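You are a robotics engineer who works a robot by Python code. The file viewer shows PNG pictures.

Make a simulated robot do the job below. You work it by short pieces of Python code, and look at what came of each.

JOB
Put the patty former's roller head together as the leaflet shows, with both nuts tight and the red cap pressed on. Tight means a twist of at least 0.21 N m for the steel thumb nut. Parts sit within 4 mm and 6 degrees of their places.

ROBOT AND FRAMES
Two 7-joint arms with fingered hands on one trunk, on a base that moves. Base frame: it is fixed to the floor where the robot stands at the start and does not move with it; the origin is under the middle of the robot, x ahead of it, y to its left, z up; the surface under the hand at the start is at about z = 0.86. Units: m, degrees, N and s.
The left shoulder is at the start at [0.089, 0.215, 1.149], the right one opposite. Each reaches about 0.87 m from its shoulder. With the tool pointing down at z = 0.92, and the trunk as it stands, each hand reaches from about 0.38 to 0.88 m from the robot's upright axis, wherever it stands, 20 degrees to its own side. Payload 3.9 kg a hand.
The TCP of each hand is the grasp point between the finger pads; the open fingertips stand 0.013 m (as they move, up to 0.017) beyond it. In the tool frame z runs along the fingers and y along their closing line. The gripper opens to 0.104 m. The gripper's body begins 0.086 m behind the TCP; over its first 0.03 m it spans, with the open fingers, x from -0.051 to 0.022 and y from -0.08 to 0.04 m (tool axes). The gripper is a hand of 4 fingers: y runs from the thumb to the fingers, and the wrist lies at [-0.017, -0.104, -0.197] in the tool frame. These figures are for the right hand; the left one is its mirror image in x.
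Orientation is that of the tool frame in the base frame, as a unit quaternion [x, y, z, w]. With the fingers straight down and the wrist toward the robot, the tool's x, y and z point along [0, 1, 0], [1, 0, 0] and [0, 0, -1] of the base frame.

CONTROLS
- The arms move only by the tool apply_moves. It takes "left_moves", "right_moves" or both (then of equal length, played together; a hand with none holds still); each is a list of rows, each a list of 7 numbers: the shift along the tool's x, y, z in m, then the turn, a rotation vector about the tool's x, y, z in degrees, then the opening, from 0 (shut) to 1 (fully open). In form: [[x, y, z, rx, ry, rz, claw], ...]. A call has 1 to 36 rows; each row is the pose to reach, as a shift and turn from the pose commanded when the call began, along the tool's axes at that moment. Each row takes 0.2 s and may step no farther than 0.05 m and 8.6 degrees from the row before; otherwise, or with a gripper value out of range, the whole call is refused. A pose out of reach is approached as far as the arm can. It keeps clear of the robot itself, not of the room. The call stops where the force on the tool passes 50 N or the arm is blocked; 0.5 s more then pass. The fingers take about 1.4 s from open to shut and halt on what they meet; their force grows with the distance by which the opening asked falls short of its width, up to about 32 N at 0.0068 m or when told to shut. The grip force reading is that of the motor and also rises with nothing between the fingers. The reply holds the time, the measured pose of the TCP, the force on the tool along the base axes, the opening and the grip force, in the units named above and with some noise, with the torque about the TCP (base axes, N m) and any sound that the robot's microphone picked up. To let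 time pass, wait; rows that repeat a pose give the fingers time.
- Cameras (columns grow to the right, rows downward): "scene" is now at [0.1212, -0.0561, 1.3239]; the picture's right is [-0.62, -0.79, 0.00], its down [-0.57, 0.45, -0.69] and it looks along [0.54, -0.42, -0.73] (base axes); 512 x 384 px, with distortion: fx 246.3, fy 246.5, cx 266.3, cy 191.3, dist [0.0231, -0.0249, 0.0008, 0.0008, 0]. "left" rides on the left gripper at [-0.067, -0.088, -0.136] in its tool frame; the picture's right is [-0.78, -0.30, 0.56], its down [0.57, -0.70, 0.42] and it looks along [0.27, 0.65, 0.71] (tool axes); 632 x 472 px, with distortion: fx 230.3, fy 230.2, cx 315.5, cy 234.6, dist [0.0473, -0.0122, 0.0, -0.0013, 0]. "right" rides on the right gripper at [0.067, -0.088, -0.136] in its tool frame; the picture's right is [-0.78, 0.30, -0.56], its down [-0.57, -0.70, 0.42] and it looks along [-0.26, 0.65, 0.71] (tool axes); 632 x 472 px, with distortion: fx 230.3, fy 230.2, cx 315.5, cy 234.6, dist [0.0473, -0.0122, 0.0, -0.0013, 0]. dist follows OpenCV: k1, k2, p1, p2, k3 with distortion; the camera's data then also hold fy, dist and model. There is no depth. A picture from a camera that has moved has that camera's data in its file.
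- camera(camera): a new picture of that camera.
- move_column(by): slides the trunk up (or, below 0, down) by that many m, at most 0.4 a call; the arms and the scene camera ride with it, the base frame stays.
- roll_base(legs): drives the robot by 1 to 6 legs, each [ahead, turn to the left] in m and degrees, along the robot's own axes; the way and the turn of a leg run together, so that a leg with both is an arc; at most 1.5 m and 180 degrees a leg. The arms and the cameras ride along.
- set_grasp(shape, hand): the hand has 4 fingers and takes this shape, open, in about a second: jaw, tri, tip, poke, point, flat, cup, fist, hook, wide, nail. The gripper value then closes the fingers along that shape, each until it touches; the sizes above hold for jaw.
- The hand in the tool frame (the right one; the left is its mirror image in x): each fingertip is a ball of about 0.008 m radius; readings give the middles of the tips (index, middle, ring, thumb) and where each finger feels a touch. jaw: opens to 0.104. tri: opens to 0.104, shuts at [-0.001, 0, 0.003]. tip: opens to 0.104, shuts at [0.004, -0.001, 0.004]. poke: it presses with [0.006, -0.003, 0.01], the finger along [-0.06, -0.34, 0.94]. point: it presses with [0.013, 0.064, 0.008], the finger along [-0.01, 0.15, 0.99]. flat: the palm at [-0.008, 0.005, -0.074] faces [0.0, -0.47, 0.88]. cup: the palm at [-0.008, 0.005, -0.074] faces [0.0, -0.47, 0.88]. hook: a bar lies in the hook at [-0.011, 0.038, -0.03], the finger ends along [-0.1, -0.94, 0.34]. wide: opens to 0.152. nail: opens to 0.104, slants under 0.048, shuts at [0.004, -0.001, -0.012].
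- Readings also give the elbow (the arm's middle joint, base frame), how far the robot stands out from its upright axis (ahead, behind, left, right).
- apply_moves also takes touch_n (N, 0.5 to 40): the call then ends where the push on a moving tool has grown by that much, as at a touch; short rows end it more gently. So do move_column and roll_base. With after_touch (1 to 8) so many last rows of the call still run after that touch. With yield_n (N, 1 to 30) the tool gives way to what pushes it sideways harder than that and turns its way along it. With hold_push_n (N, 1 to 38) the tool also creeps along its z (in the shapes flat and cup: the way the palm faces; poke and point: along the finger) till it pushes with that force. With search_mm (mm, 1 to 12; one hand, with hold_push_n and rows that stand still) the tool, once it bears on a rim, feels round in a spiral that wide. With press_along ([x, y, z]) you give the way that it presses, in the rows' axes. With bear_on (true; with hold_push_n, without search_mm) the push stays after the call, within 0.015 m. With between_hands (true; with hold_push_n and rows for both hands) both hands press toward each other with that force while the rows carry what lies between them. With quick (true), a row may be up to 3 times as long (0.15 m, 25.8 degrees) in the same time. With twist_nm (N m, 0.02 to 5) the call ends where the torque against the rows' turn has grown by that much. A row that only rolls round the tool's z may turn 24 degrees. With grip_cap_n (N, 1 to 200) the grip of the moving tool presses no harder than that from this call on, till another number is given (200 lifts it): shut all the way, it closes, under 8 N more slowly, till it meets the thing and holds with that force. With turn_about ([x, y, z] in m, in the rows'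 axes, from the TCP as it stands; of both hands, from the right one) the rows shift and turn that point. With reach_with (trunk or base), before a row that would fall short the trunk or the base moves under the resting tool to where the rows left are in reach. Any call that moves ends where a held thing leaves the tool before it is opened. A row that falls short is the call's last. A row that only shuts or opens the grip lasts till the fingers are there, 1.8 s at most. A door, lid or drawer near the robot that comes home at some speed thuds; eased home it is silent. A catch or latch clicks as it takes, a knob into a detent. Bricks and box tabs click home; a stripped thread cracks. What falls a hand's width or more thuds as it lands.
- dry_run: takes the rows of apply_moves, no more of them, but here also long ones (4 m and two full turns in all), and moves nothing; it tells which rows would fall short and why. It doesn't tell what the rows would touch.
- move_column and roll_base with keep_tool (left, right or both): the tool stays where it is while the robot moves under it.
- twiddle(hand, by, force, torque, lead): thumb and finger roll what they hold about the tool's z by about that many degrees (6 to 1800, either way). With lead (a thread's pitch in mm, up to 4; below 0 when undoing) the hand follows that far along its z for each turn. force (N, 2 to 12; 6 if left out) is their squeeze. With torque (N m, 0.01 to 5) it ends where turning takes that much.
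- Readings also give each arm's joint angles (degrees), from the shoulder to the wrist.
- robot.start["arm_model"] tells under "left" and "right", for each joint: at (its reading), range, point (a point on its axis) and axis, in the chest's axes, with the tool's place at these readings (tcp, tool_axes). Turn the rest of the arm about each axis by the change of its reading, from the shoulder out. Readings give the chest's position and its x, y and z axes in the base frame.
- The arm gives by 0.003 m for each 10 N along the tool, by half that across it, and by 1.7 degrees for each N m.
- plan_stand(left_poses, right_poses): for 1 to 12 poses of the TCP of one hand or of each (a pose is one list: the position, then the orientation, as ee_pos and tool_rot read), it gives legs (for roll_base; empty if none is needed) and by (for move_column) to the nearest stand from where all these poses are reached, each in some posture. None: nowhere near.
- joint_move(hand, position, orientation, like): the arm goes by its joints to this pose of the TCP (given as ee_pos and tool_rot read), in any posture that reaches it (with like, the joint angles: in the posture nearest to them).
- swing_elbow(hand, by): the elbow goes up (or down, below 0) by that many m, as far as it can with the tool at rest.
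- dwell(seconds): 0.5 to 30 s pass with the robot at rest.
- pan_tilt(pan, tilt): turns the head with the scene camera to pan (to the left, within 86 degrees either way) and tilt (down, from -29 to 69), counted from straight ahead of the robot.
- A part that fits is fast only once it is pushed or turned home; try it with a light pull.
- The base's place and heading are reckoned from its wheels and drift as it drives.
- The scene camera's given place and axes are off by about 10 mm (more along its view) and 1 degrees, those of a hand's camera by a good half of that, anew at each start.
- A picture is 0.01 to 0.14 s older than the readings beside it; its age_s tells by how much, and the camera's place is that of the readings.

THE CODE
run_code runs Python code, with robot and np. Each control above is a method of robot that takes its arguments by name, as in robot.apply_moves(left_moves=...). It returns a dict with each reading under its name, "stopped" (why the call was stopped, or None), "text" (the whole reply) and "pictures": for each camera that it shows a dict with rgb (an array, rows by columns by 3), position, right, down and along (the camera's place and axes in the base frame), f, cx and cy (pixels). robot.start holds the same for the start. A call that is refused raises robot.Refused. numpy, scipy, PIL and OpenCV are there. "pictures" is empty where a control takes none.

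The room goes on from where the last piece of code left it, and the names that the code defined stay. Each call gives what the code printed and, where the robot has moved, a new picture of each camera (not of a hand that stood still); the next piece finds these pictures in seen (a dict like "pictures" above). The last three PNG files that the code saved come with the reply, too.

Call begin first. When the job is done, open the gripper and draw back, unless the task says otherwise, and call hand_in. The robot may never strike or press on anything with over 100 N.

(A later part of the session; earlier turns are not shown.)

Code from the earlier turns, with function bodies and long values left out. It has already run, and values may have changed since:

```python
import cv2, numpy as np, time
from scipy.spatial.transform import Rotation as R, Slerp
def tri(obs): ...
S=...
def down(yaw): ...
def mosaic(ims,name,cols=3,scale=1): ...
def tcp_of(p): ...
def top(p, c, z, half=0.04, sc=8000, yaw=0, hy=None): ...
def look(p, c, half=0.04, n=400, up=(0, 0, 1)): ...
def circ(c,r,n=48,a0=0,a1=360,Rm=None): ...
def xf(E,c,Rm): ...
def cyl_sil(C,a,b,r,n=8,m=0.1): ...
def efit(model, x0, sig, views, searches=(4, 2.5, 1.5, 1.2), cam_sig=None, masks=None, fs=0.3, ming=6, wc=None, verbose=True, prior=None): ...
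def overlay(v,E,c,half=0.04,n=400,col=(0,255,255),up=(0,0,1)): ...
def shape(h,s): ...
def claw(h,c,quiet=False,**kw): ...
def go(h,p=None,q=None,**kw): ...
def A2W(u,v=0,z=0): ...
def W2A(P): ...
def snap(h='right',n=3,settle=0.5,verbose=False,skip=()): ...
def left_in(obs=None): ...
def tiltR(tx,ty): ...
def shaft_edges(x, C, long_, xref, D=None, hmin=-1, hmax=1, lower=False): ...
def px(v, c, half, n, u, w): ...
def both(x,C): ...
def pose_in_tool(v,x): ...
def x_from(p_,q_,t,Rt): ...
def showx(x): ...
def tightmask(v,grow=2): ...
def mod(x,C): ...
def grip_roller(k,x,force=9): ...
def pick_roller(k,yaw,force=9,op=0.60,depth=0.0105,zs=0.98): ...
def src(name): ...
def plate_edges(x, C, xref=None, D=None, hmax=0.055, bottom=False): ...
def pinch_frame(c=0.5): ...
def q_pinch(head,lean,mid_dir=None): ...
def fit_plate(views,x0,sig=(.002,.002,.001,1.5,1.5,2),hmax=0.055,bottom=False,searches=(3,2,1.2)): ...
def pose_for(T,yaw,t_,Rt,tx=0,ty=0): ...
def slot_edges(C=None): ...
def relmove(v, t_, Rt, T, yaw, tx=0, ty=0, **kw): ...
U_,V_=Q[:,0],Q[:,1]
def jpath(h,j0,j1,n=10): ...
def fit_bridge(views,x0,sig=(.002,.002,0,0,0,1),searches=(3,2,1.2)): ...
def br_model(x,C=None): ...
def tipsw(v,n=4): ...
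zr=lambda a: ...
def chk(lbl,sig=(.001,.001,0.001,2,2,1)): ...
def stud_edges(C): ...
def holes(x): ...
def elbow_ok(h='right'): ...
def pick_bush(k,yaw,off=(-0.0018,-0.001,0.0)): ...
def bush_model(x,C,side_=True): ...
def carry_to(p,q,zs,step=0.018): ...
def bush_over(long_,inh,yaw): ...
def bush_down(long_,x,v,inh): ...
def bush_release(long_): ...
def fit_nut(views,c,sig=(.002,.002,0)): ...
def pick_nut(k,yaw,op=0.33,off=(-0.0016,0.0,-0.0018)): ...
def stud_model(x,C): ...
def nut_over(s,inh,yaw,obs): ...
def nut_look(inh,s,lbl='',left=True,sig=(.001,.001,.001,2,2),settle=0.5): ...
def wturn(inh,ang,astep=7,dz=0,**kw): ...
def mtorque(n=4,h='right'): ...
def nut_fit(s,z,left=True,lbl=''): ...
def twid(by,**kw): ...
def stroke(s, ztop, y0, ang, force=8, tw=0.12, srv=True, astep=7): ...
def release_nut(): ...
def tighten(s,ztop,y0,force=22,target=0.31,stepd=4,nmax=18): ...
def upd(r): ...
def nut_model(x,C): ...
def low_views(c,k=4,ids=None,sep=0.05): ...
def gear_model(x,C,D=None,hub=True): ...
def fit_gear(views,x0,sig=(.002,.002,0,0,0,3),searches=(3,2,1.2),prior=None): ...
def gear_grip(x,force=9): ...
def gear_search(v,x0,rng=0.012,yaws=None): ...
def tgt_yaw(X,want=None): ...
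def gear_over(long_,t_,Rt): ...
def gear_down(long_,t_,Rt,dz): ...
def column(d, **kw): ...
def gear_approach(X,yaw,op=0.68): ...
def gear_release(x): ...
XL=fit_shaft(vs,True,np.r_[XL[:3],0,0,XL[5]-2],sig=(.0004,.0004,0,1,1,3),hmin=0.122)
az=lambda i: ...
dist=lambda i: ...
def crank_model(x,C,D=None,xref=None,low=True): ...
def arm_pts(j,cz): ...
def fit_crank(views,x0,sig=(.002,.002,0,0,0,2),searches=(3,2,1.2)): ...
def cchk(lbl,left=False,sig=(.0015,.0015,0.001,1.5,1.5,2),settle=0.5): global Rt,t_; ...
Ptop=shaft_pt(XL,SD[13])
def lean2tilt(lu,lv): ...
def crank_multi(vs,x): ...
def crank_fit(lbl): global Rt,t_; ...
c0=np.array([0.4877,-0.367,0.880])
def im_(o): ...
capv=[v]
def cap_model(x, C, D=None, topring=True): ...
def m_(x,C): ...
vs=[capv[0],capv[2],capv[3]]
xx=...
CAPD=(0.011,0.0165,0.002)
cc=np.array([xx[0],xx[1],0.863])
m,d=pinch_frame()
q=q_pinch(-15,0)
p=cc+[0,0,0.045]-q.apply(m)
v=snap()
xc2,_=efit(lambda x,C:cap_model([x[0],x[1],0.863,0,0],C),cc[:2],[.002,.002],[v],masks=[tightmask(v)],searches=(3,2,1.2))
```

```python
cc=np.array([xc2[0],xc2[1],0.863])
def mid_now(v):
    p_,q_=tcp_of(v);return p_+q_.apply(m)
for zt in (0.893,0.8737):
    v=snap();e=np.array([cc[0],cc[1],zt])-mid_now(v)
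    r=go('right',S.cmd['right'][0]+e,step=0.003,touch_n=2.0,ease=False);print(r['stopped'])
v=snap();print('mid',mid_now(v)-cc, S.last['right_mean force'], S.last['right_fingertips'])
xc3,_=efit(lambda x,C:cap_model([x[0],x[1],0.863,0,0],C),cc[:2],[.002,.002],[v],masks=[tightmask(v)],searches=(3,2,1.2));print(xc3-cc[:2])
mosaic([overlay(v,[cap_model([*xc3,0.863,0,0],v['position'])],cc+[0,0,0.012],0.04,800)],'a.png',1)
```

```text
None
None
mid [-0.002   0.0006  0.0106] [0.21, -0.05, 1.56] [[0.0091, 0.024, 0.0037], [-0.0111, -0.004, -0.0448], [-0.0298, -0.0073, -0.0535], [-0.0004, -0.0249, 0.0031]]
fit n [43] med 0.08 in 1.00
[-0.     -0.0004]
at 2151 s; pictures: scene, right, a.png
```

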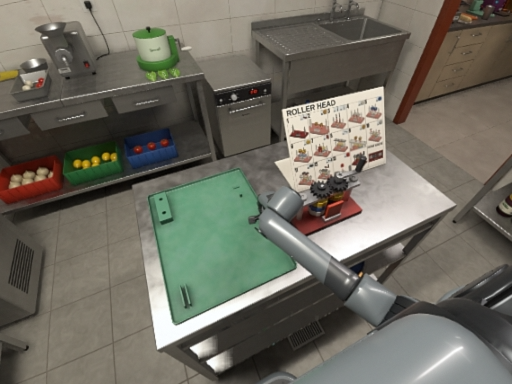

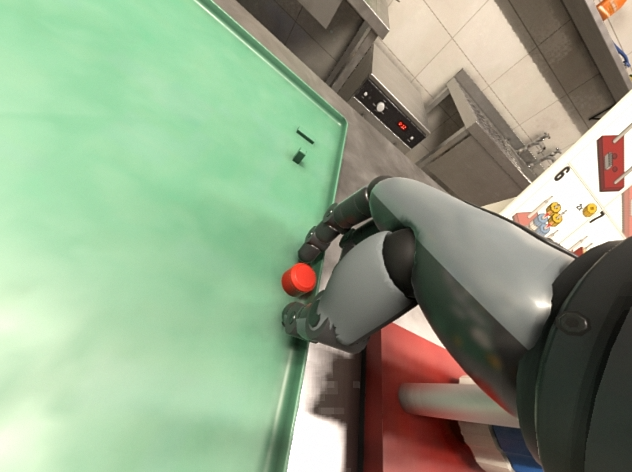

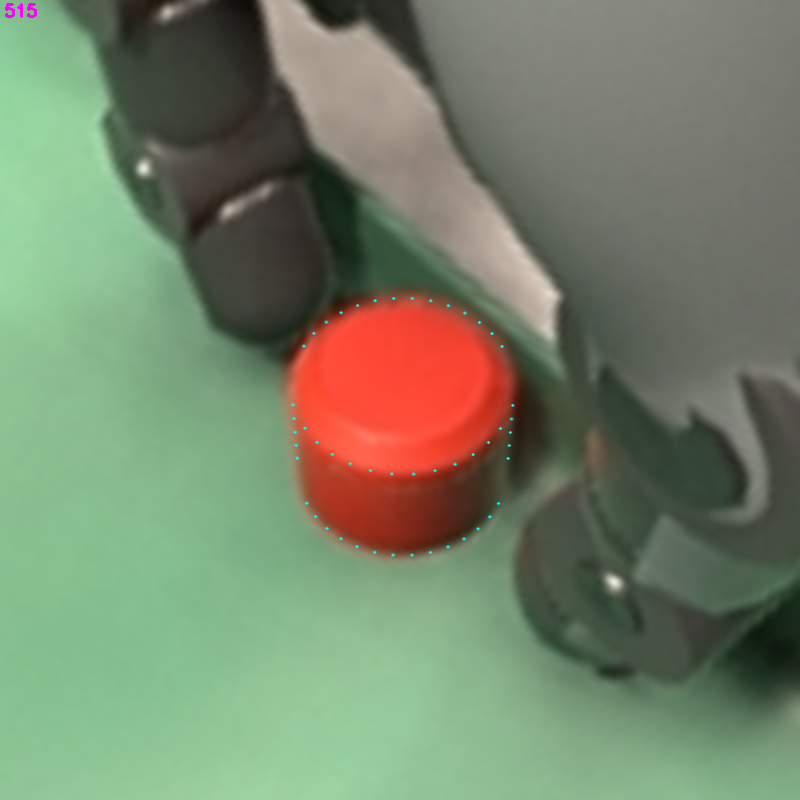

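```python
cc=np.array([xc3[0],xc3[1],0.863])
pc,qc=S.cmd['right'];midc=pc+qc.apply(m)
q=q_pinch(-19,-9)
r=go('right',midc+[0,0,0.002]-q.apply(m),q,step=0.002,astep=2,touch_n=3,ease=False);print(r['stopped'])
for i in range(3):
    v=snap();e=np.array([cc[0],cc[1],0.8735])-mid_now(v);print('e',e*1000,S.last['right_mean force'],S.last['right_fingertips'][3])
    if np.linalg.norm(e)<0.0006: break
    r=go('right',S.cmd['right'][0]+e*0.9,step=0.002,touch_n=2.0,ease=False);print(r['stopped'])
v=snap();print('mid',mid_now(v)-cc, S.last['right_mean force'], S.last['right_fingertips'])
mosaic([overlay(v,[cap_model([*xc3,0.863,0,0],v['position'])],cc+[0,0,0.012],0.04,800)],'a.png',1)
```

```text
None
e [ 0.4089 -1.0172 -2.1838] [0.12, 0.17, -0.4] [0.0004, -0.0258, 0.0033]
stopped in row 2 (right hand): the force on the tool changed by as much as was asked; the commanded pose now lies on the row's line, as far along as the tool got
e [ 0.3087 -0.8076 -0.8671] [0.24, -0.18, 1.15] [0.0004, -0.0258, 0.0033]
stopped in row 1 (right hand): the force on the tool changed by as much as was asked; the commanded pose now lies on the row's line, as far along as the tool got
e [-0.484  -0.3991 -0.6103] [0.29, 0.11, 0.05] [0.0, -0.0252, 0.0026]
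None
mid [-0.0004  0.0006  0.0115] [0.14, -0.43, 1.51] [[0.0091, 0.024, 0.0037], [-0.0111, -0.004, -0.0448], [-0.0298, -0.0073, -0.0535], [0.0003, -0.0257, 0.0034]]
at 2157 s; pictures: scene, right, a.png
```

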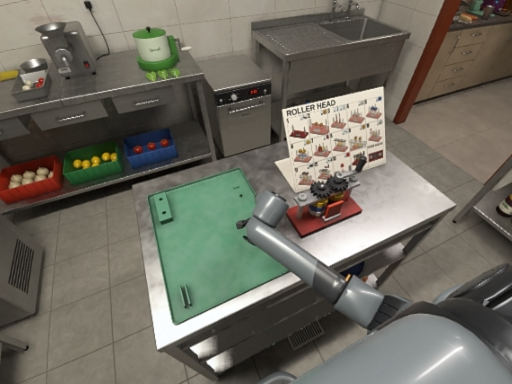

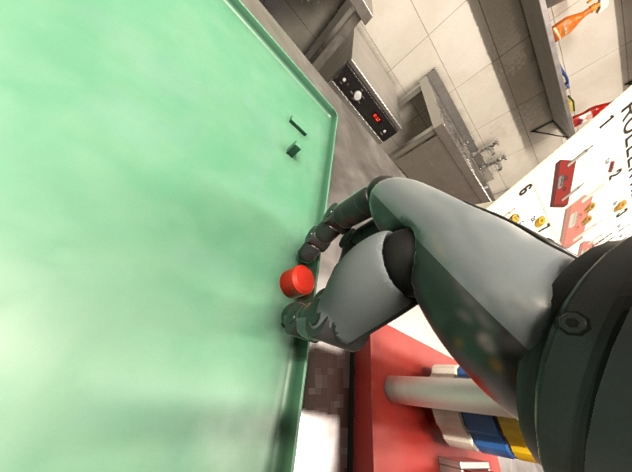

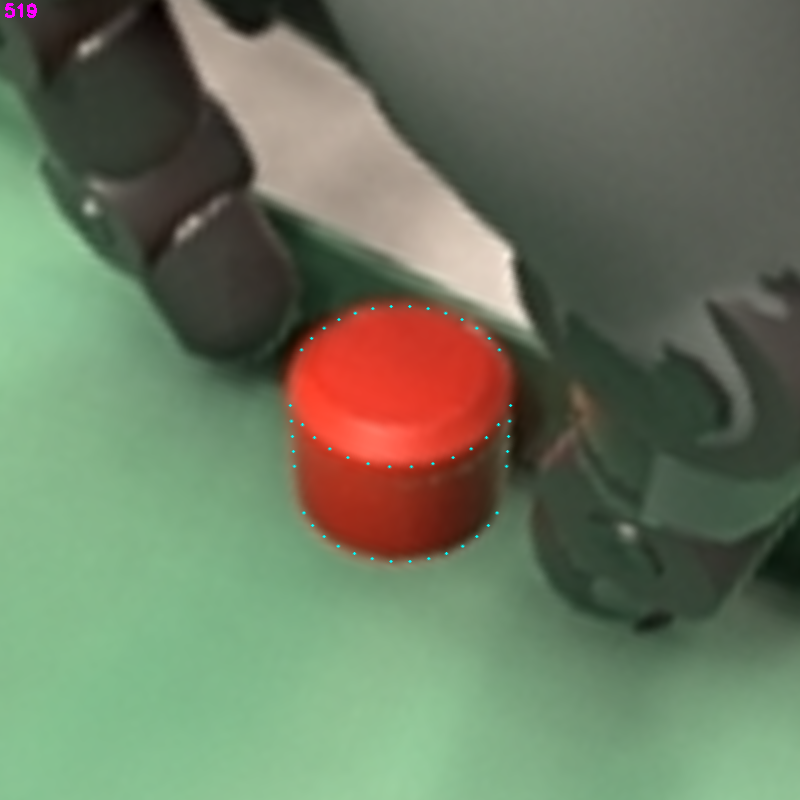

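```python
go('right',S.cmd['right'][0]+[0,-0.0004,0.0003],step=0.002,ease=False)
claw('right',0.0,grip_cap_n=5)
print(S.last['right_fingertips'])
r=go('right',S.cmd['right'][0]+[0,0.001,0.005],step=0.002,touch_n=3,ease=False);print(r['stopped'])
v=snap()
xh,_=efit(cap_model,[cc[0],cc[1]+0.001,0.868,0,0],[.002,.002,.001,3,3],[v],masks=[tightmask(v)],searches=(3,2,1.2));print(xh,mid_now(v))
mosaic([overlay(v,[cap_model(xh,v['position'])],cc+[0,0,0.016],0.04,800)],'a.png',1)
```

```text
right t=2159.1 pos [ 0.4855 -0.3734  0.8779] yaw -26.8 z [-0.031 -0.155 -0.987] F [0.4, -0.5, -0.3] T [0.02, -0.02, -0.03] w 0.0163 g 4.2 stop: None
[[0.0071, 0.0137, 0.0028], [-0.0106, -0.0033, -0.0517], [-0.0299, -0.0066, -0.0591], [-0.0012, -0.0182, 0.0028]]
None
fit n [29] med 0.07 in 0.93
[ 0.4884 -0.3665  0.868   0.3486  1.0469] [ 0.4886 -0.3669  0.8788]
at 2161 s; pictures: scene, right, a.png
```

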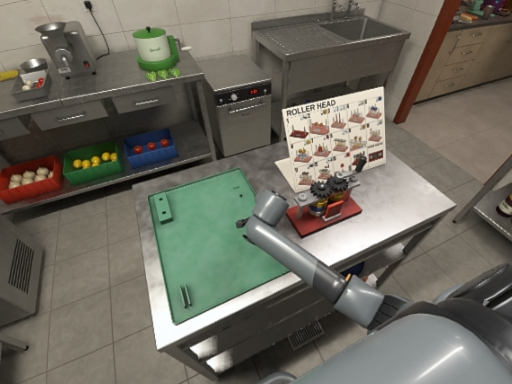

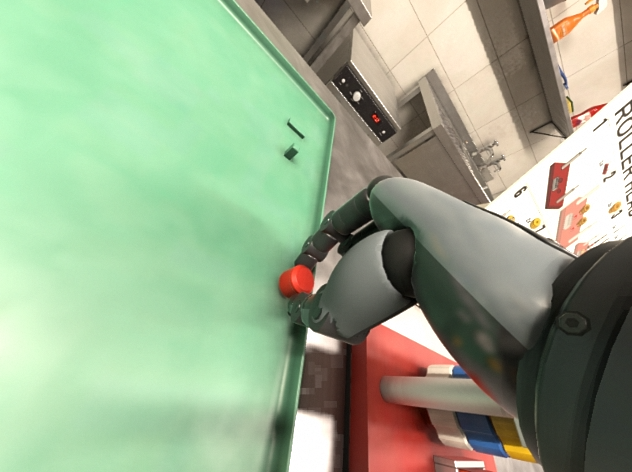

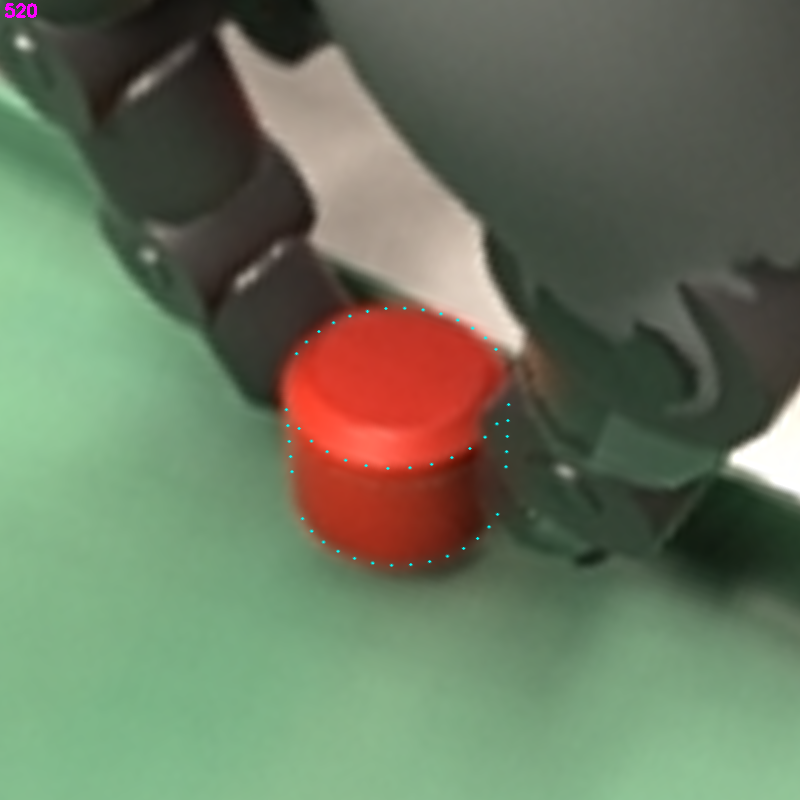

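```python
r=go('right',S.cmd['right'][0]-U_*0.030,step=0.005,touch_n=3);print(r['stopped'])
r=go('right',S.cmd['right'][0]+[0,0,-0.0065],step=0.001,touch_n=1.5,ease=False);print(r['stopped'])
v=snap();print(mid_now(v),S.last['right_mean force'])
claw('right',0.0,grip_cap_n=2,quiet=True)
claw('right',0.33)
r=go('right',S.cmd['right'][0]+[0,0,0.02],step=0.003,touch_n=3,ease=False);print(r['stopped'])
v=snap();c1=cc-U_*0.030+[0,0.001,0]
xh,_=efit(lambda x,C:cap_model([x[0],x[1],0.863,0,0],C),c1[:2],[.002,.002],[v],masks=[tightmask(v)],searches=(3,2,1.2));print(xh,c1)
mosaic([overlay(v,[cap_model([*xh,0.863,0,0],v['position'])],c1+[0,0,0.016],0.04,800)],'a.png',1)
```

```text
None
stopped in row 7 (right hand): the force on the tool changed by as much as was asked; the commanded pose now lies on the row's line, as far along as the tool got
[ 0.4964 -0.3387  0.874 ] [-0.08, 0.42, 0.11]
right t=2167.1 pos [ 0.4953 -0.3434  0.8787] yaw -27.0 z [-0.032 -0.155 -0.987] F [-0.5, 0.5, 0.7] T [0.0, 0.02, 0.0] w 0.0368 g 0.1 stop: None
None
fit n [48] med 0.11 in 0.94
[ 0.4969 -0.3378] [ 0.4966 -0.3379  0.863 ]
at 2169 s; pictures: scene, right, a.png
```

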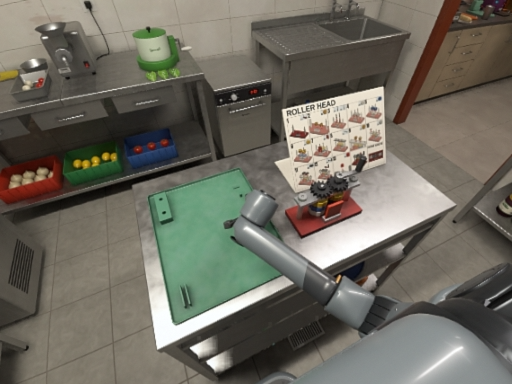

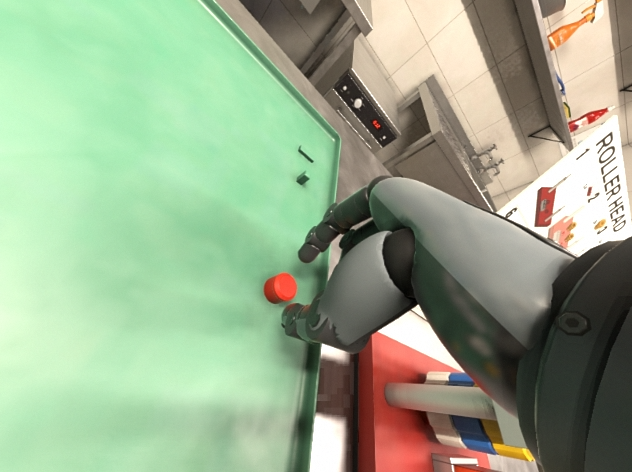

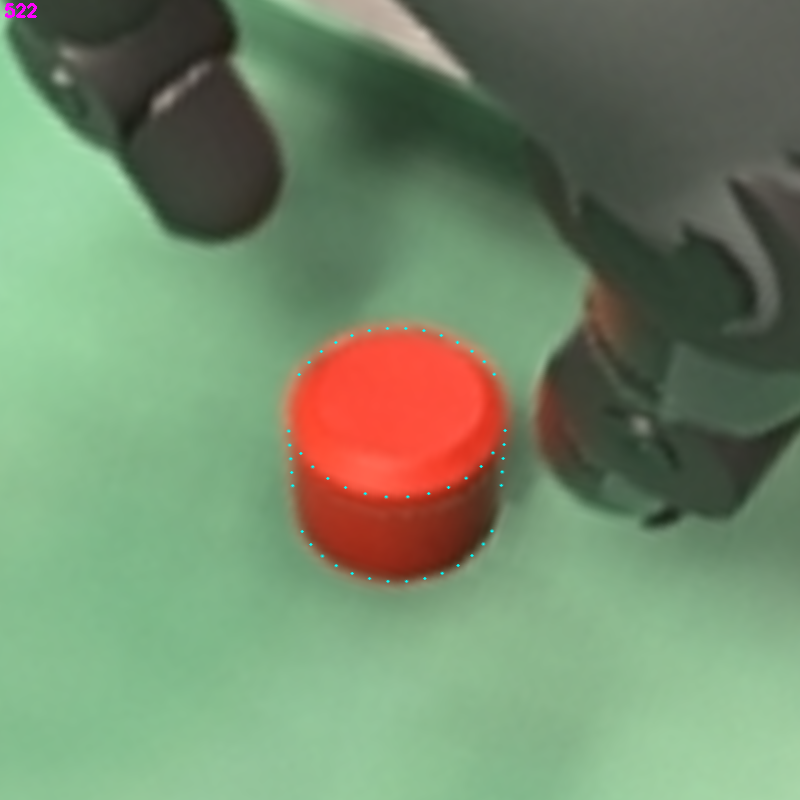

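```python
cc=np.array([xh[0],xh[1],0.863])
go('right',[cc[0],cc[1],0.935],down(-15),step=0.008,astep=3)
shape('right','tri')
claw('right',0.32)
print(S.last['right_fingertips'])
off=np.array([-0.0014,0.0003,0.0035])
def grip_pt(v):
    p_,q_=tcp_of(v);return p_+q_.apply(off)
go('right',cc+[0,0,0.045]-down(-15).apply(off),down(-15),step=0.008)
for zt in (0.893,0.879,0.8735):
    v=snap();e=np.array([cc[0],cc[1],zt])-grip_pt(v)
    r=go('right',S.cmd['right'][0]+e,step=0.003 if zt>0.875 else 0.001,touch_n=2.0,ease=False);print(r['stopped'])
v=snap();print('grip',grip_pt(v)-cc, S.last['right_mean force'], S.last['right_fingertips'],tcp_of(v)[1].as_matrix()[:,2])
xc3,_=efit(lambda x,C:cap_model([x[0],x[1],0.863,0,0],C),cc[:2],[.002,.002],[v],masks=[tightmask(v)],searches=(3,2,1.2));print(xc3-cc[:2])
mosaic([overlay(v,[cap_model([*xc3,0.863,0,0],v['position'])],cc+[0,0,0.012],0.04,800)],'a.png',1)
```

```text
right t=2174.0 pos [ 0.4969 -0.3395  0.9344] yaw -14.9 z [-0.002 -0.001 -1.   ] F [-0.8, 0.7, -0.2] T [0.0, -0.03, 0.0] w 0.0348 g 0.1 stop: None
[[0.0096, 0.0247, 0.0042], [-0.0107, 0.0239, 0.0039], [-0.0297, -0.007, -0.0548], [0.0004, -0.0254, 0.0033]]
None
None
None
grip [ 0.0003 -0.0004  0.0111] [0.03, -0.03, -0.07] [[0.0091, 0.0239, 0.0049], [-0.0106, 0.025, 0.0048], [-0.0301, -0.0068, -0.0546], [0.0004, -0.0254, 0.0033]] [-0.0009  0.0003 -1.    ]
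fit n [35] med 0.14 in 0.97
[-0.0002  0.0005]
at 2182 s; pictures: scene, right, a.png
```

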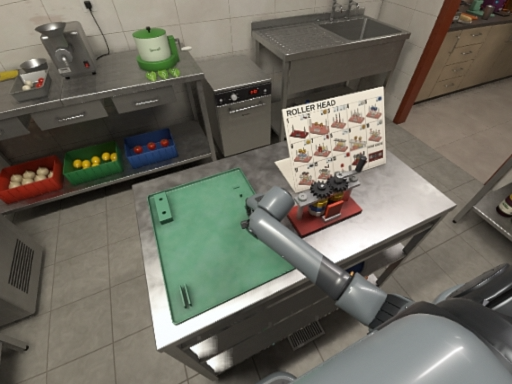

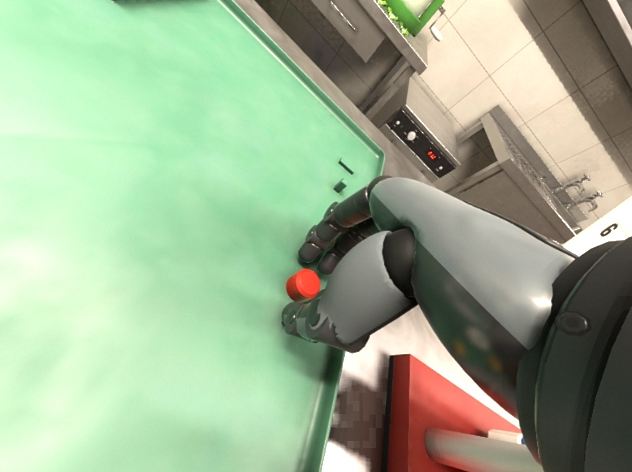

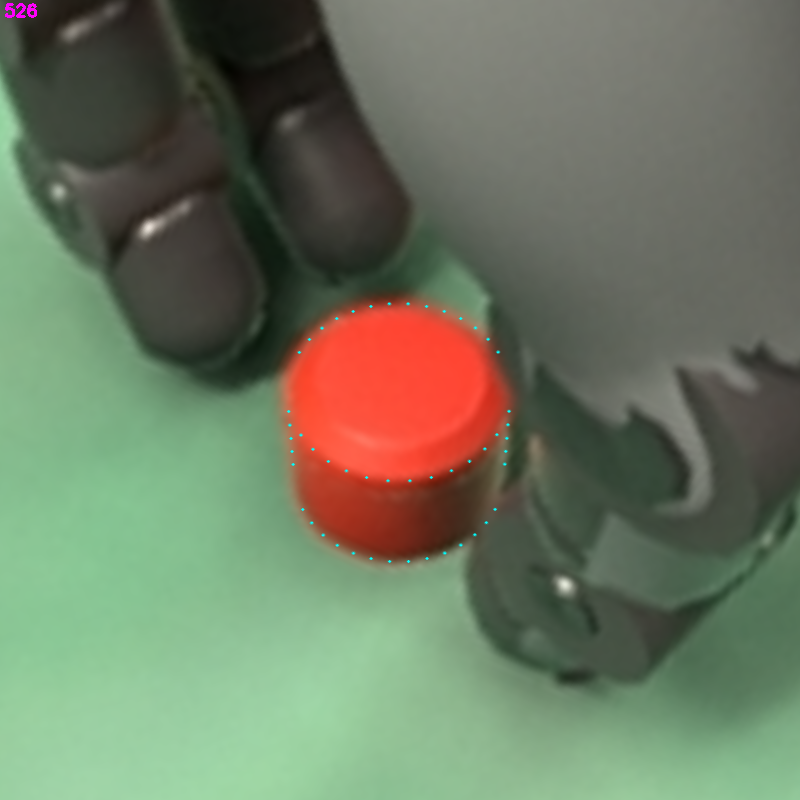

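```python
r=go('right',S.cmd['right'][0]+[-0.0004,0.0007,-0.0008],step=0.001,touch_n=1.5,ease=False);print(r['stopped'])
claw('right',0.0,grip_cap_n=4)
claw('right',0.0,grip_cap_n=9)
print(S.last['right_fingertips'])
v0=snap()
xa,_=efit(lambda x,C:cap_model([x[0],x[1],0.863,0,0],C),cc[:2],[.002,.002],[v0],masks=[tightmask(v0)],searches=(3,2,1.2))
t_,Rt=pose_in_tool(v0,np.r_[xa,0.863,0,0,0]);print(t_)
r=go('right',S.cmd['right'][0]+[0,0,0.012],step=0.002,touch_n=3,ease=False);print(r['stopped'])
v=snap();x0=x_from(*tcp_of(v),t_,Rt)
xh,_=efit(cap_model,x0[:5],[.001,.001,.0007,3,3],[v],masks=[tightmask(v)],searches=(3,2,1.2));print(x0,xh)
mosaic([overlay(v0,[cap_model([*xa,0.863,0,0],v0['position'])],cc+[0,0,0.012],0.04,800),overlay(v,[cap_model(xh,v['position'])],xh[:3]+[0,0,0.012],0.04,800)],'a.png',2)
```

```text
stopped in row 2 (right hand): the force on the tool changed by as much as was asked; the commanded pose now lies on the row's line, as far along as the tool got
right t=2184.1 pos [ 0.4967 -0.3381  0.8776] yaw -14.9 z [-0.002 -0.001 -1.   ] F [-0.4, 0.3, 0.5] T [-0.04, 0.02, -0.02] w 0.0163 g 2.9 stop: None
right t=2184.8 pos [ 0.4968 -0.338   0.878 ] yaw -14.9 z [-0.002 -0.001 -1.   ] F [-1.1, 0.6, 1.2] T [0.03, 0.02, 0.01] w 0.0119 g 6.6 stop: None
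[[0.0079, 0.0149, 0.0043], [-0.0107, 0.0112, 0.004], [-0.0302, -0.0076, -0.0622], [-0.0005, -0.0168, 0.0026]]
fit n [14] med 0.05 in 1.00
[0.0002 0.0009 0.0137]
None
fit n [12] med 0.03 in 1.00
[ 0.4978 -0.3376  0.875  -0.0246  0.0426  0.0016] [ 0.4982 -0.3375  0.8751 -0.4127 -0.1275]
at 2188 s; pictures: scene, right, a.png
```

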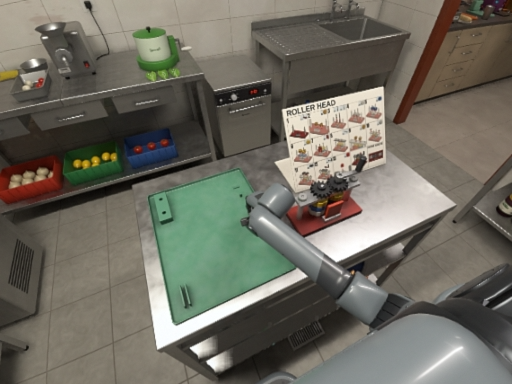

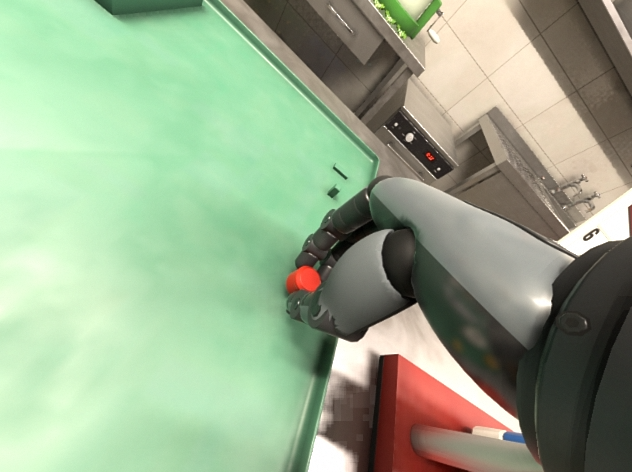

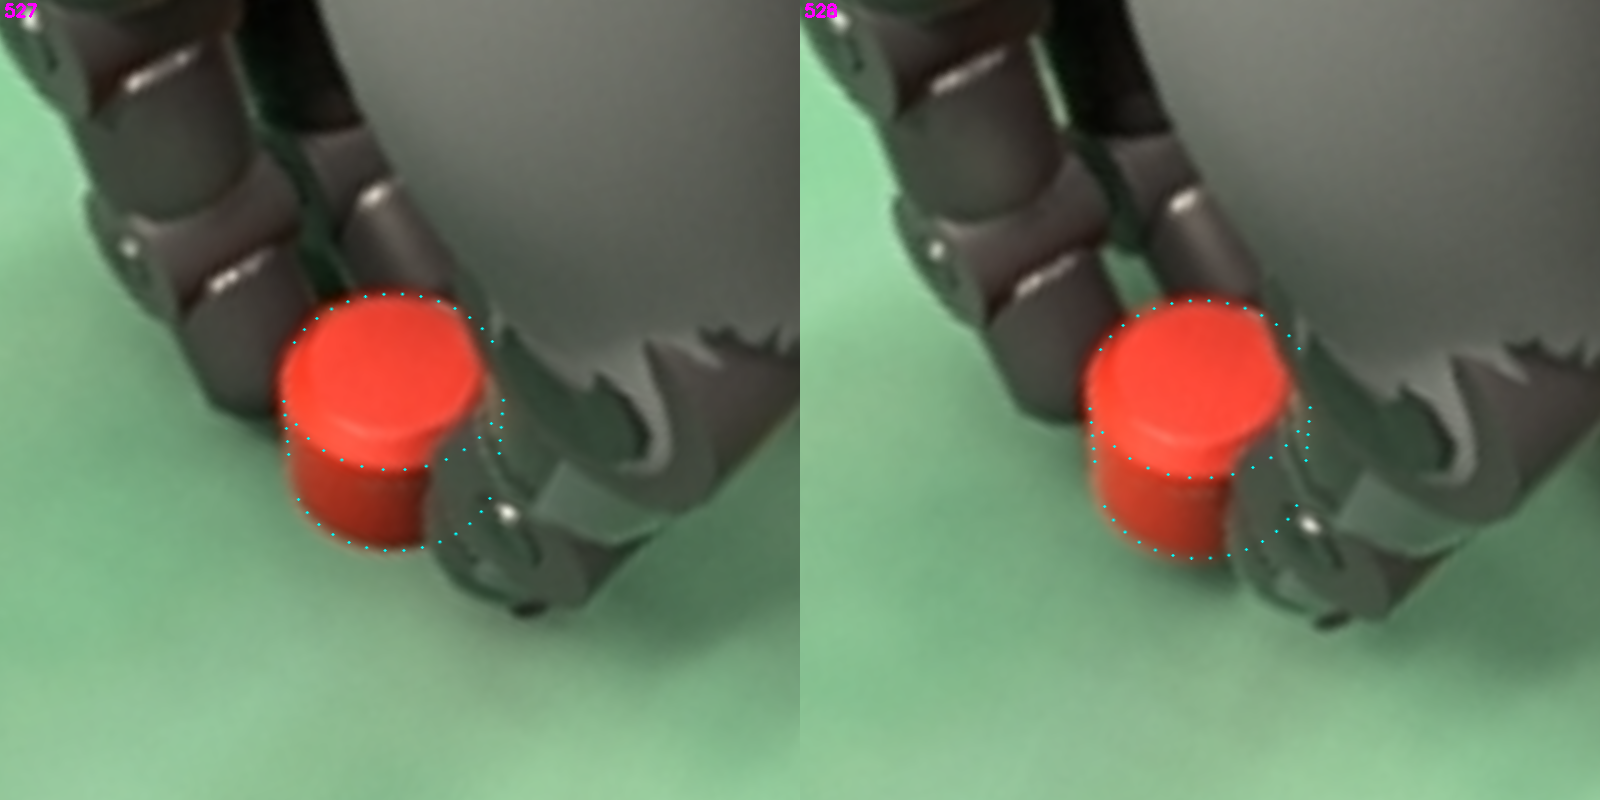

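```python
def cap_fit(views,x0,sig=(.001,.001,.0007,3,3)):
    xh,_=efit(cap_model,x0[:5],sig,views,masks=[tightmask(w) for w in views],searches=(3,2,1.2));return np.r_[xh,0]
t_,Rt=pose_in_tool(v,np.r_[xh,0])
def creep(lbl):
    v=snap();x0=x_from(*tcp_of(v),t_,Rt);xh=cap_fit([v],x0);t2,R2=pose_in_tool(v,xh)
    print(lbl,(t2*1000).round(2),(R2[:,2]).round(3),S.last['right_fingertips'],S.last['right_grasp_force']);return v,xh
creep('a')
claw('right',0.0,grip_cap_n=12)
upd(robot.dwell(seconds=3));creep('b')
p0=S.cmd['right'][0].copy()
go('right',p0+[0.02,0.01,0],step=0.015);go('right',p0,step=0.015)
upd(robot.dwell(seconds=6));v,xh=creep('c')
mosaic([overlay(v,[cap_model(xh,v['position'])],xh[:3]+[0,0,0.012],0.04,800)],'a.png',1)
```

```text
fit n [13] med 0.04 in 1.00
a [ 0.2  1.3 13.6] [ 0.02  -0.003 -1.   ] [[0.0079, 0.0149, 0.0043], [-0.011, 0.0113, 0.0028], [-0.0296, -0.0045, -0.0655], [0.0001, -0.0174, 0.0024]] 7.6
right t=2188.7 pos [ 0.4969 -0.3375  0.8883] yaw -14.9 z [-0.002 -0.001 -1.   ] F [-0.8, 0.6, 0.5] T [0.02, 0.03, -0.01] w 0.0129 g 12.0 stop: None
fit n [13] med 0.06 in 1.00
b [ 0.78  1.82 13.56] [-0.011 -0.007 -1.   ] [[0.0079, 0.0149, 0.0043], [-0.0113, 0.0104, 0.0039], [-0.0296, -0.0045, -0.0655], [0.0006, -0.016, 0.003]] 11.7
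fit n [12] med 0.03 in 1.00
c [ 0.51  1.49 13.59] [-0.012 -0.007 -1.   ] [[0.0079, 0.0149, 0.0043], [-0.0109, 0.0096, 0.004], [-0.0296, -0.0045, -0.0655], [-0.0003, -0.0156, 0.0029]] 12.4
at 2201 s; pictures: scene, a.png
```

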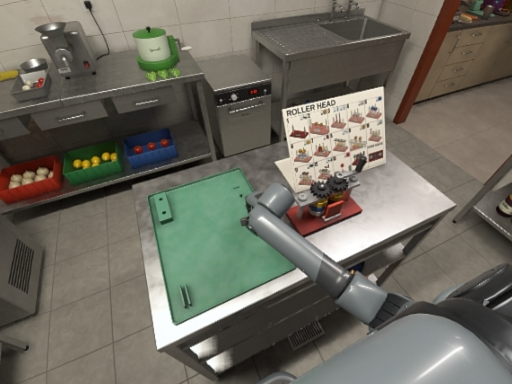

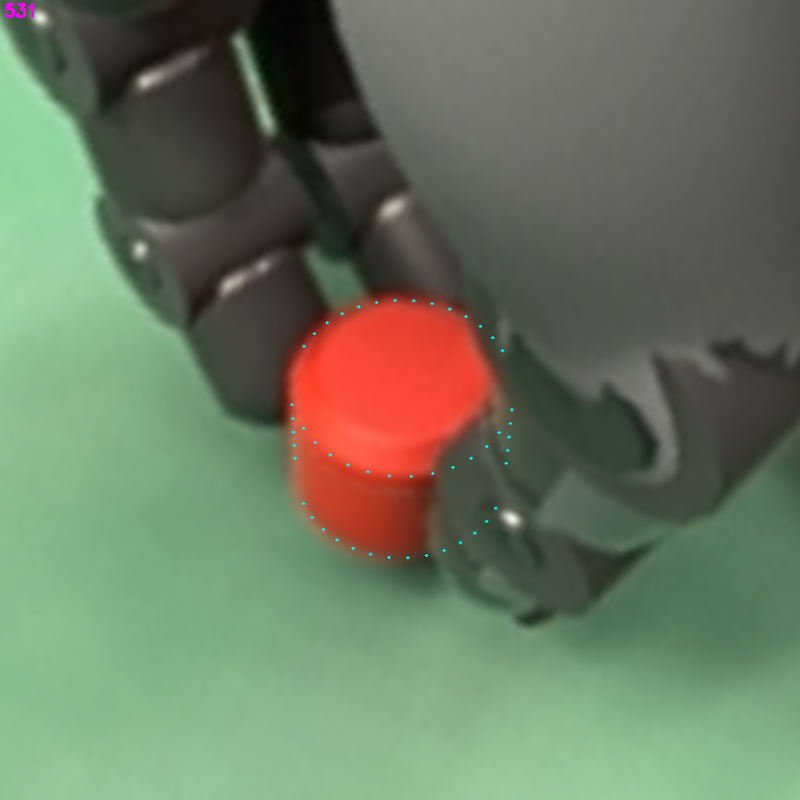

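```python
t_,Rt=pose_in_tool(v,xh)
print(Ptop,W2A(Ptop)*1000)
q=down(-15)
p=Ptop+[0,0,0.03]-q.apply(t_)
print(p)
carry_to(p,q,1.095,step=0.014)
elbow_ok()
left_in()
v=snap();vl=snap('left',settle=0)
x0=x_from(*tcp_of(v),t_,Rt);xh=cap_fit([v,vl],x0,sig=(.0015,.0015,.001,3,3))
print(showx(x0),'\n',showx(xh))
mosaic([overlay(w,[cap_model(xh,w['position']),shaft_edges(XL,w['position'],True,XL,hmin=0.140)],(xh[:3]+Ptop)/2+[0,0,0.005],0.055,850) for w in (v,vl)],'a.png',2)
```

```text
[ 0.3781 -0.5723  1.0436] [ 29.6827  -0.5692 162.2978]
[ 0.3765 -0.5724  1.0872]
j [4.4, 32.5, 21.2, 115.5, 37.4, -89.9, -1.3] elbow [0.0209, -0.4029, 1.1048]
fit n [14, 43] med 0.15 in 0.84
uvz [ 30.18  -1.14 198.68] lean(u,v) 0.66 -0.29 yaw 14.9 
 uvz [ 30.16  -1.17 199.43] lean(u,v) -0.19 -1.33 yaw 14.9
at 2217 s; pictures: scene, right, left, a.png
```

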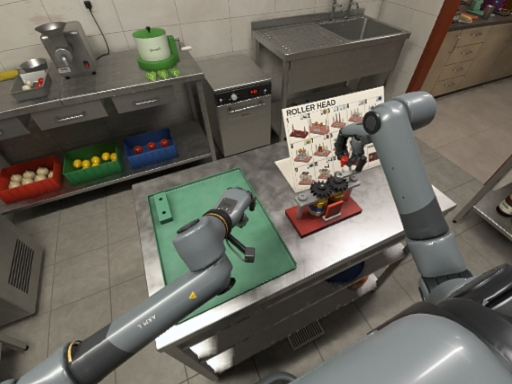

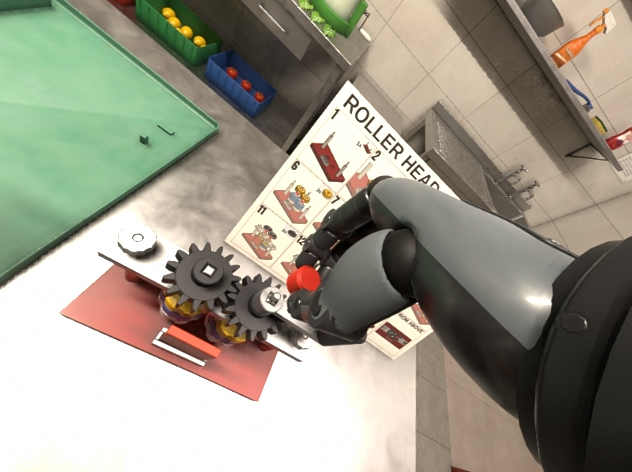

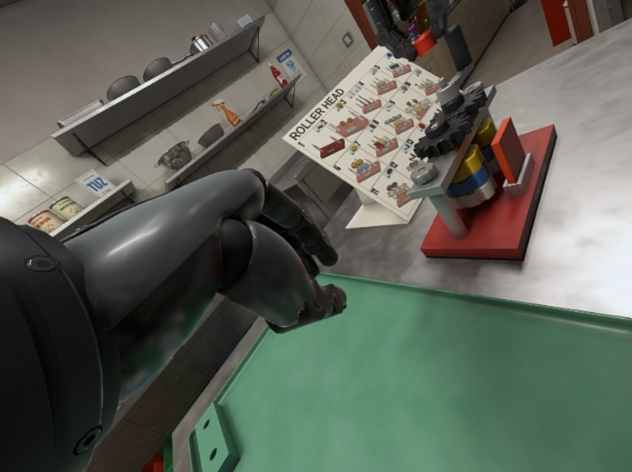

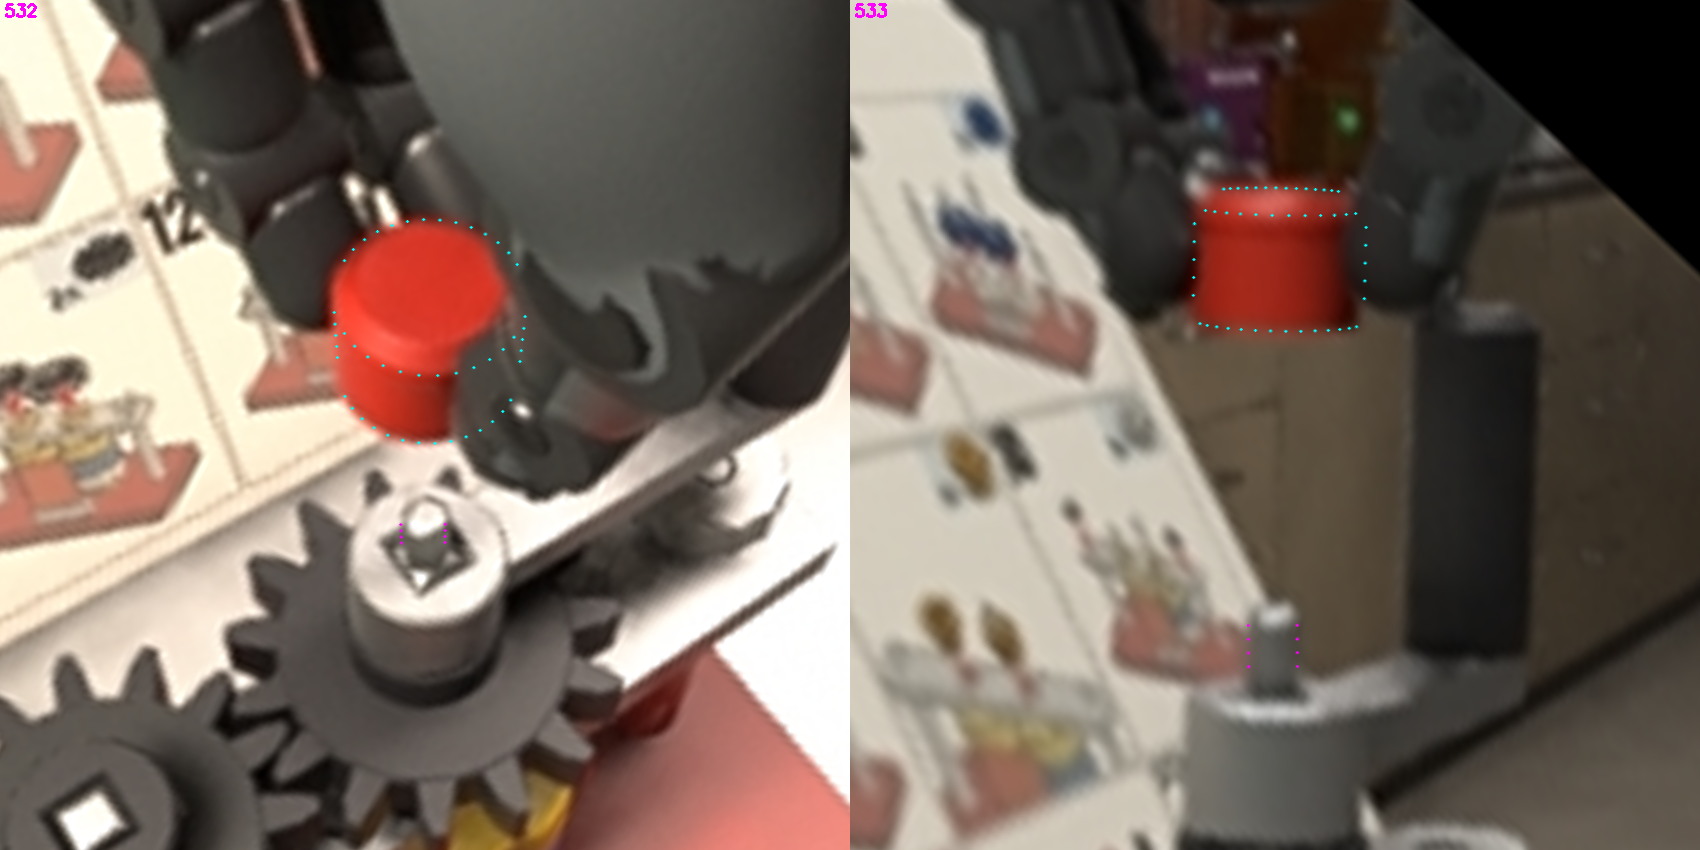

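```python
def pin_model(x,C):
    P=np.array([x[0],x[1],x[2]])
    return np.vstack([cyl_sil(C,P-[0,0,0.0085],P-[0,0,0.002],0.0031,7,0.0)])
xp,_=efit(pin_model,Ptop,[.001,.001,0],[v,vl],searches=(2,1.5,1.2));print('pin',W2A(xp)*1000,W2A(Ptop)*1000)
cz=(xh[:3]+Ptop)/2+[0,0,0.005]
print(W2A(np.array(tri([px(v,cz,0.055,850,427,517),px(vl,cz,0.055,850,424,610)])[0] if isinstance(tri([px(v,cz,0.055,850,427,517),px(vl,cz,0.055,850,424,610)]),tuple) else tri([px(v,cz,0.055,850,427,517),px(vl,cz,0.055,850,424,610)])))*1000)
t_,Rt=pose_in_tool(v,xh);print(t_,Rt[:,2])
Pn=np.array([xp[0],xp[1],Ptop[2]])
def cap_move(v,xh,T,level=True,**kw):
    # bring the cap's bottom centre to T, and its axis to the vertical
    p_,q_=tcp_of(v);pc,qc=S.cmd['right']
    dR=R.from_matrix(tiltR(xh[3],xh[4])).inv() if level else R.identity()
    pw=np.array(T)+dR.apply(p_-xh[:3])
    return go('right',pc+(pw-p_),dR*qc,**kw)
def cap_look(lbl,sig=(.001,.001,.001,1.5,1.5),half=0.035):
    global t_,Rt
    v=snap();vl=snap('left',settle=0);x0=x_from(*tcp_of(v),t_,Rt);xh=cap_fit([v,vl],x0,sig=sig)
    print(lbl,'held',showx(x0)[:52],'\n    fit',showx(xh)[:52],'F',S.last['right_mean force'],'g',S.last['right_grasp_force'])
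    t_,Rt=pose_in_tool(v,xh)
    mosaic([overlay(w,[cap_model(xh,w['position']),pin_model(Pn,w['position'])],Pn+[0,0,0.003],half,850) for w in (v,vl)],'a.png',2)
    return v,vl,xh
r=cap_move(v,xh,Pn+[0,0,0.008],step=0.003,touch_n=2,ease=False);print(r['stopped'])
v,vl,xh=cap_look('hover')
```

```text
fit n [6, 9] med 0.09 in 0.93
pin [ 28.7653  -0.9146 162.2978] [ 29.6827  -0.5692 162.2978]
[ 30.1826  -0.7788 161.3911]
[0.0005 0.0015 0.0128] [ 0.0033 -0.025  -0.9997]
None
fit n [13, 42] med 0.15 in 0.84
hover held uvz [ 29.83  -0.44 170.57] lean(u,v) 0.28 -0.40 yaw  
    fit uvz [ 29.7   -0.8  170.74] lean(u,v) -0.09 -0.12 yaw F [-0.14, 0.4, -0.3] g 12.5
at 2220 s; pictures: scene, right, a.png
```

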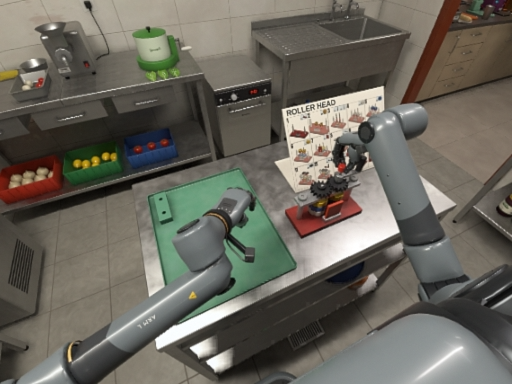

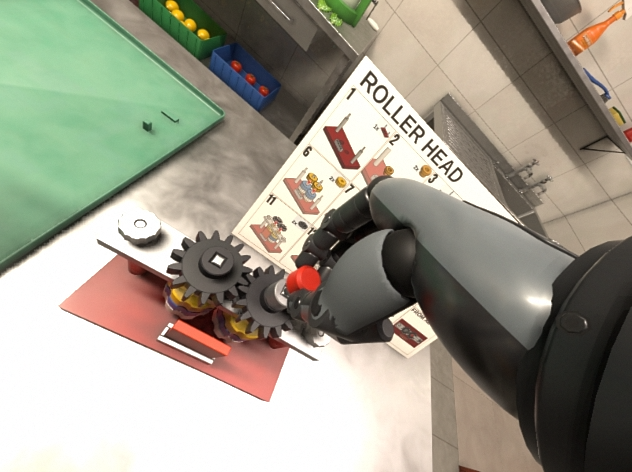

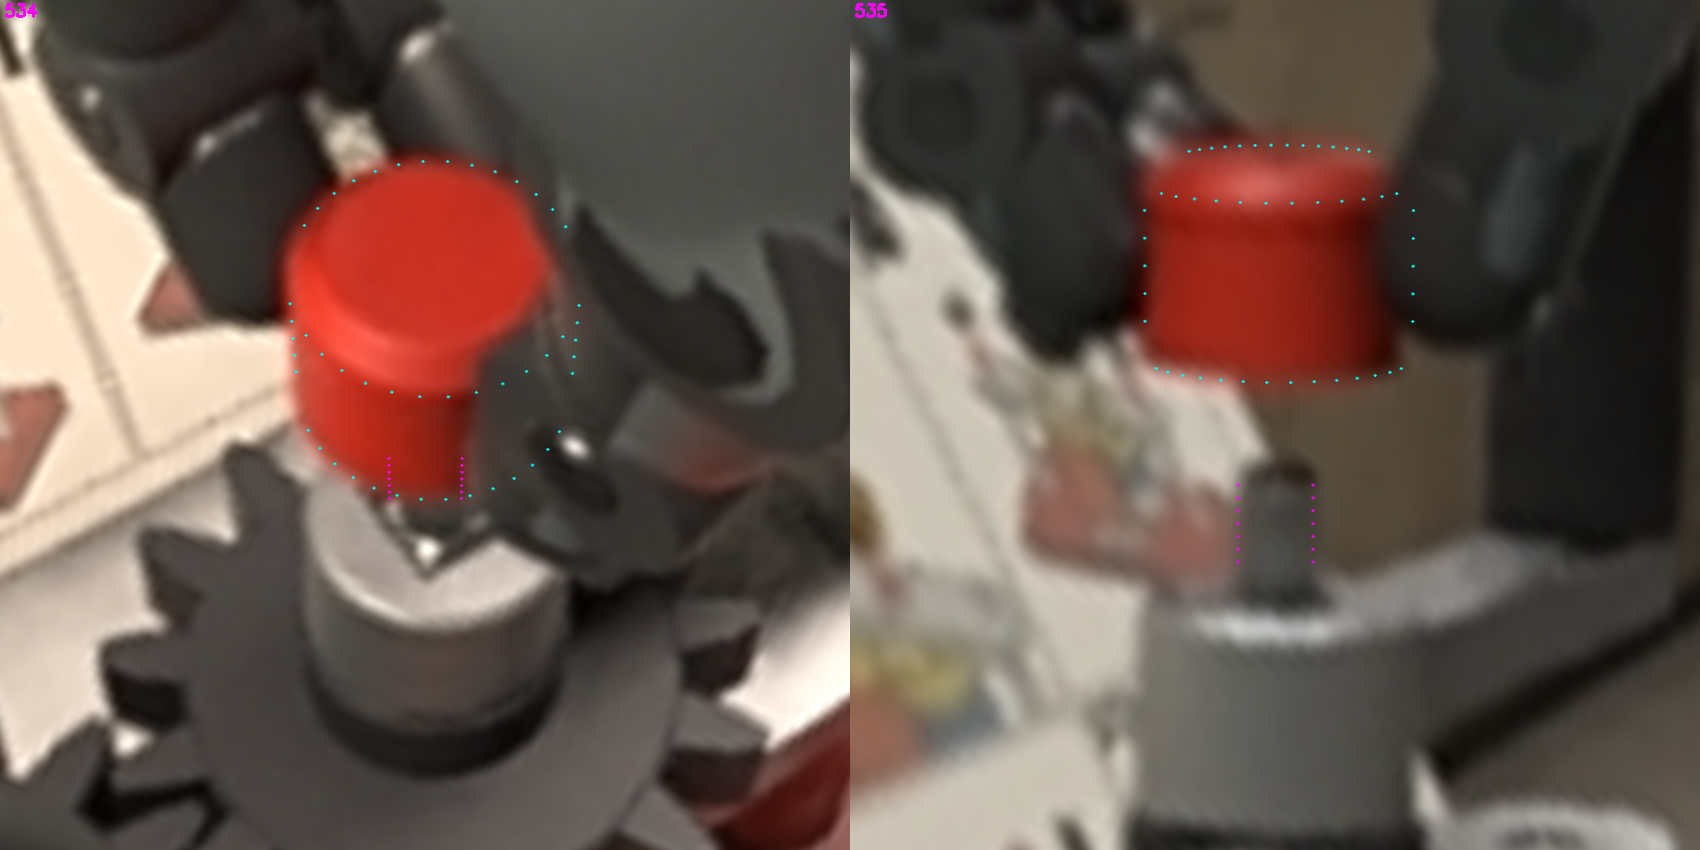

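```python
Pn=A2W(0.0298,-0.0008,0.1620)
r=cap_move(v,xh,Pn+[0,0,0.002],level=False,step=0.001,touch_n=1.5,ease=False);print(r['stopped'])
v,vl,xh=cap_look('2mm')
r=cap_move(v,xh,Pn+[0,0,-0.006],level=False,step=0.0007,touch_n=1.5,ease=False);print(r['stopped'])
v,vl,xh=cap_look('in')
```

```text
None
fit n [13, 44] med 0.21 in 0.89
2mm held uvz [ 28.84  -0.26 164.68] lean(u,v) -0.09 -0.12 yaw 
    fit uvz [ 28.88   0.06 164.72] lean(u,v) 0.43 1.15 yaw 1 F [0.03, 0.69, -0.19] g 12.8
None
fit n [14, 43] med 0.19 in 0.86
in held uvz [ 30.06  -0.86 155.82] lean(u,v) 0.44 1.14 yaw 1 
    fit uvz [ 30.05  -0.57 155.82] lean(u,v) -0.09 1.03 yaw  F [-0.14, 0.02, 0.12] g 11.8
at 2226 s; pictures: scene, right, a.png
```

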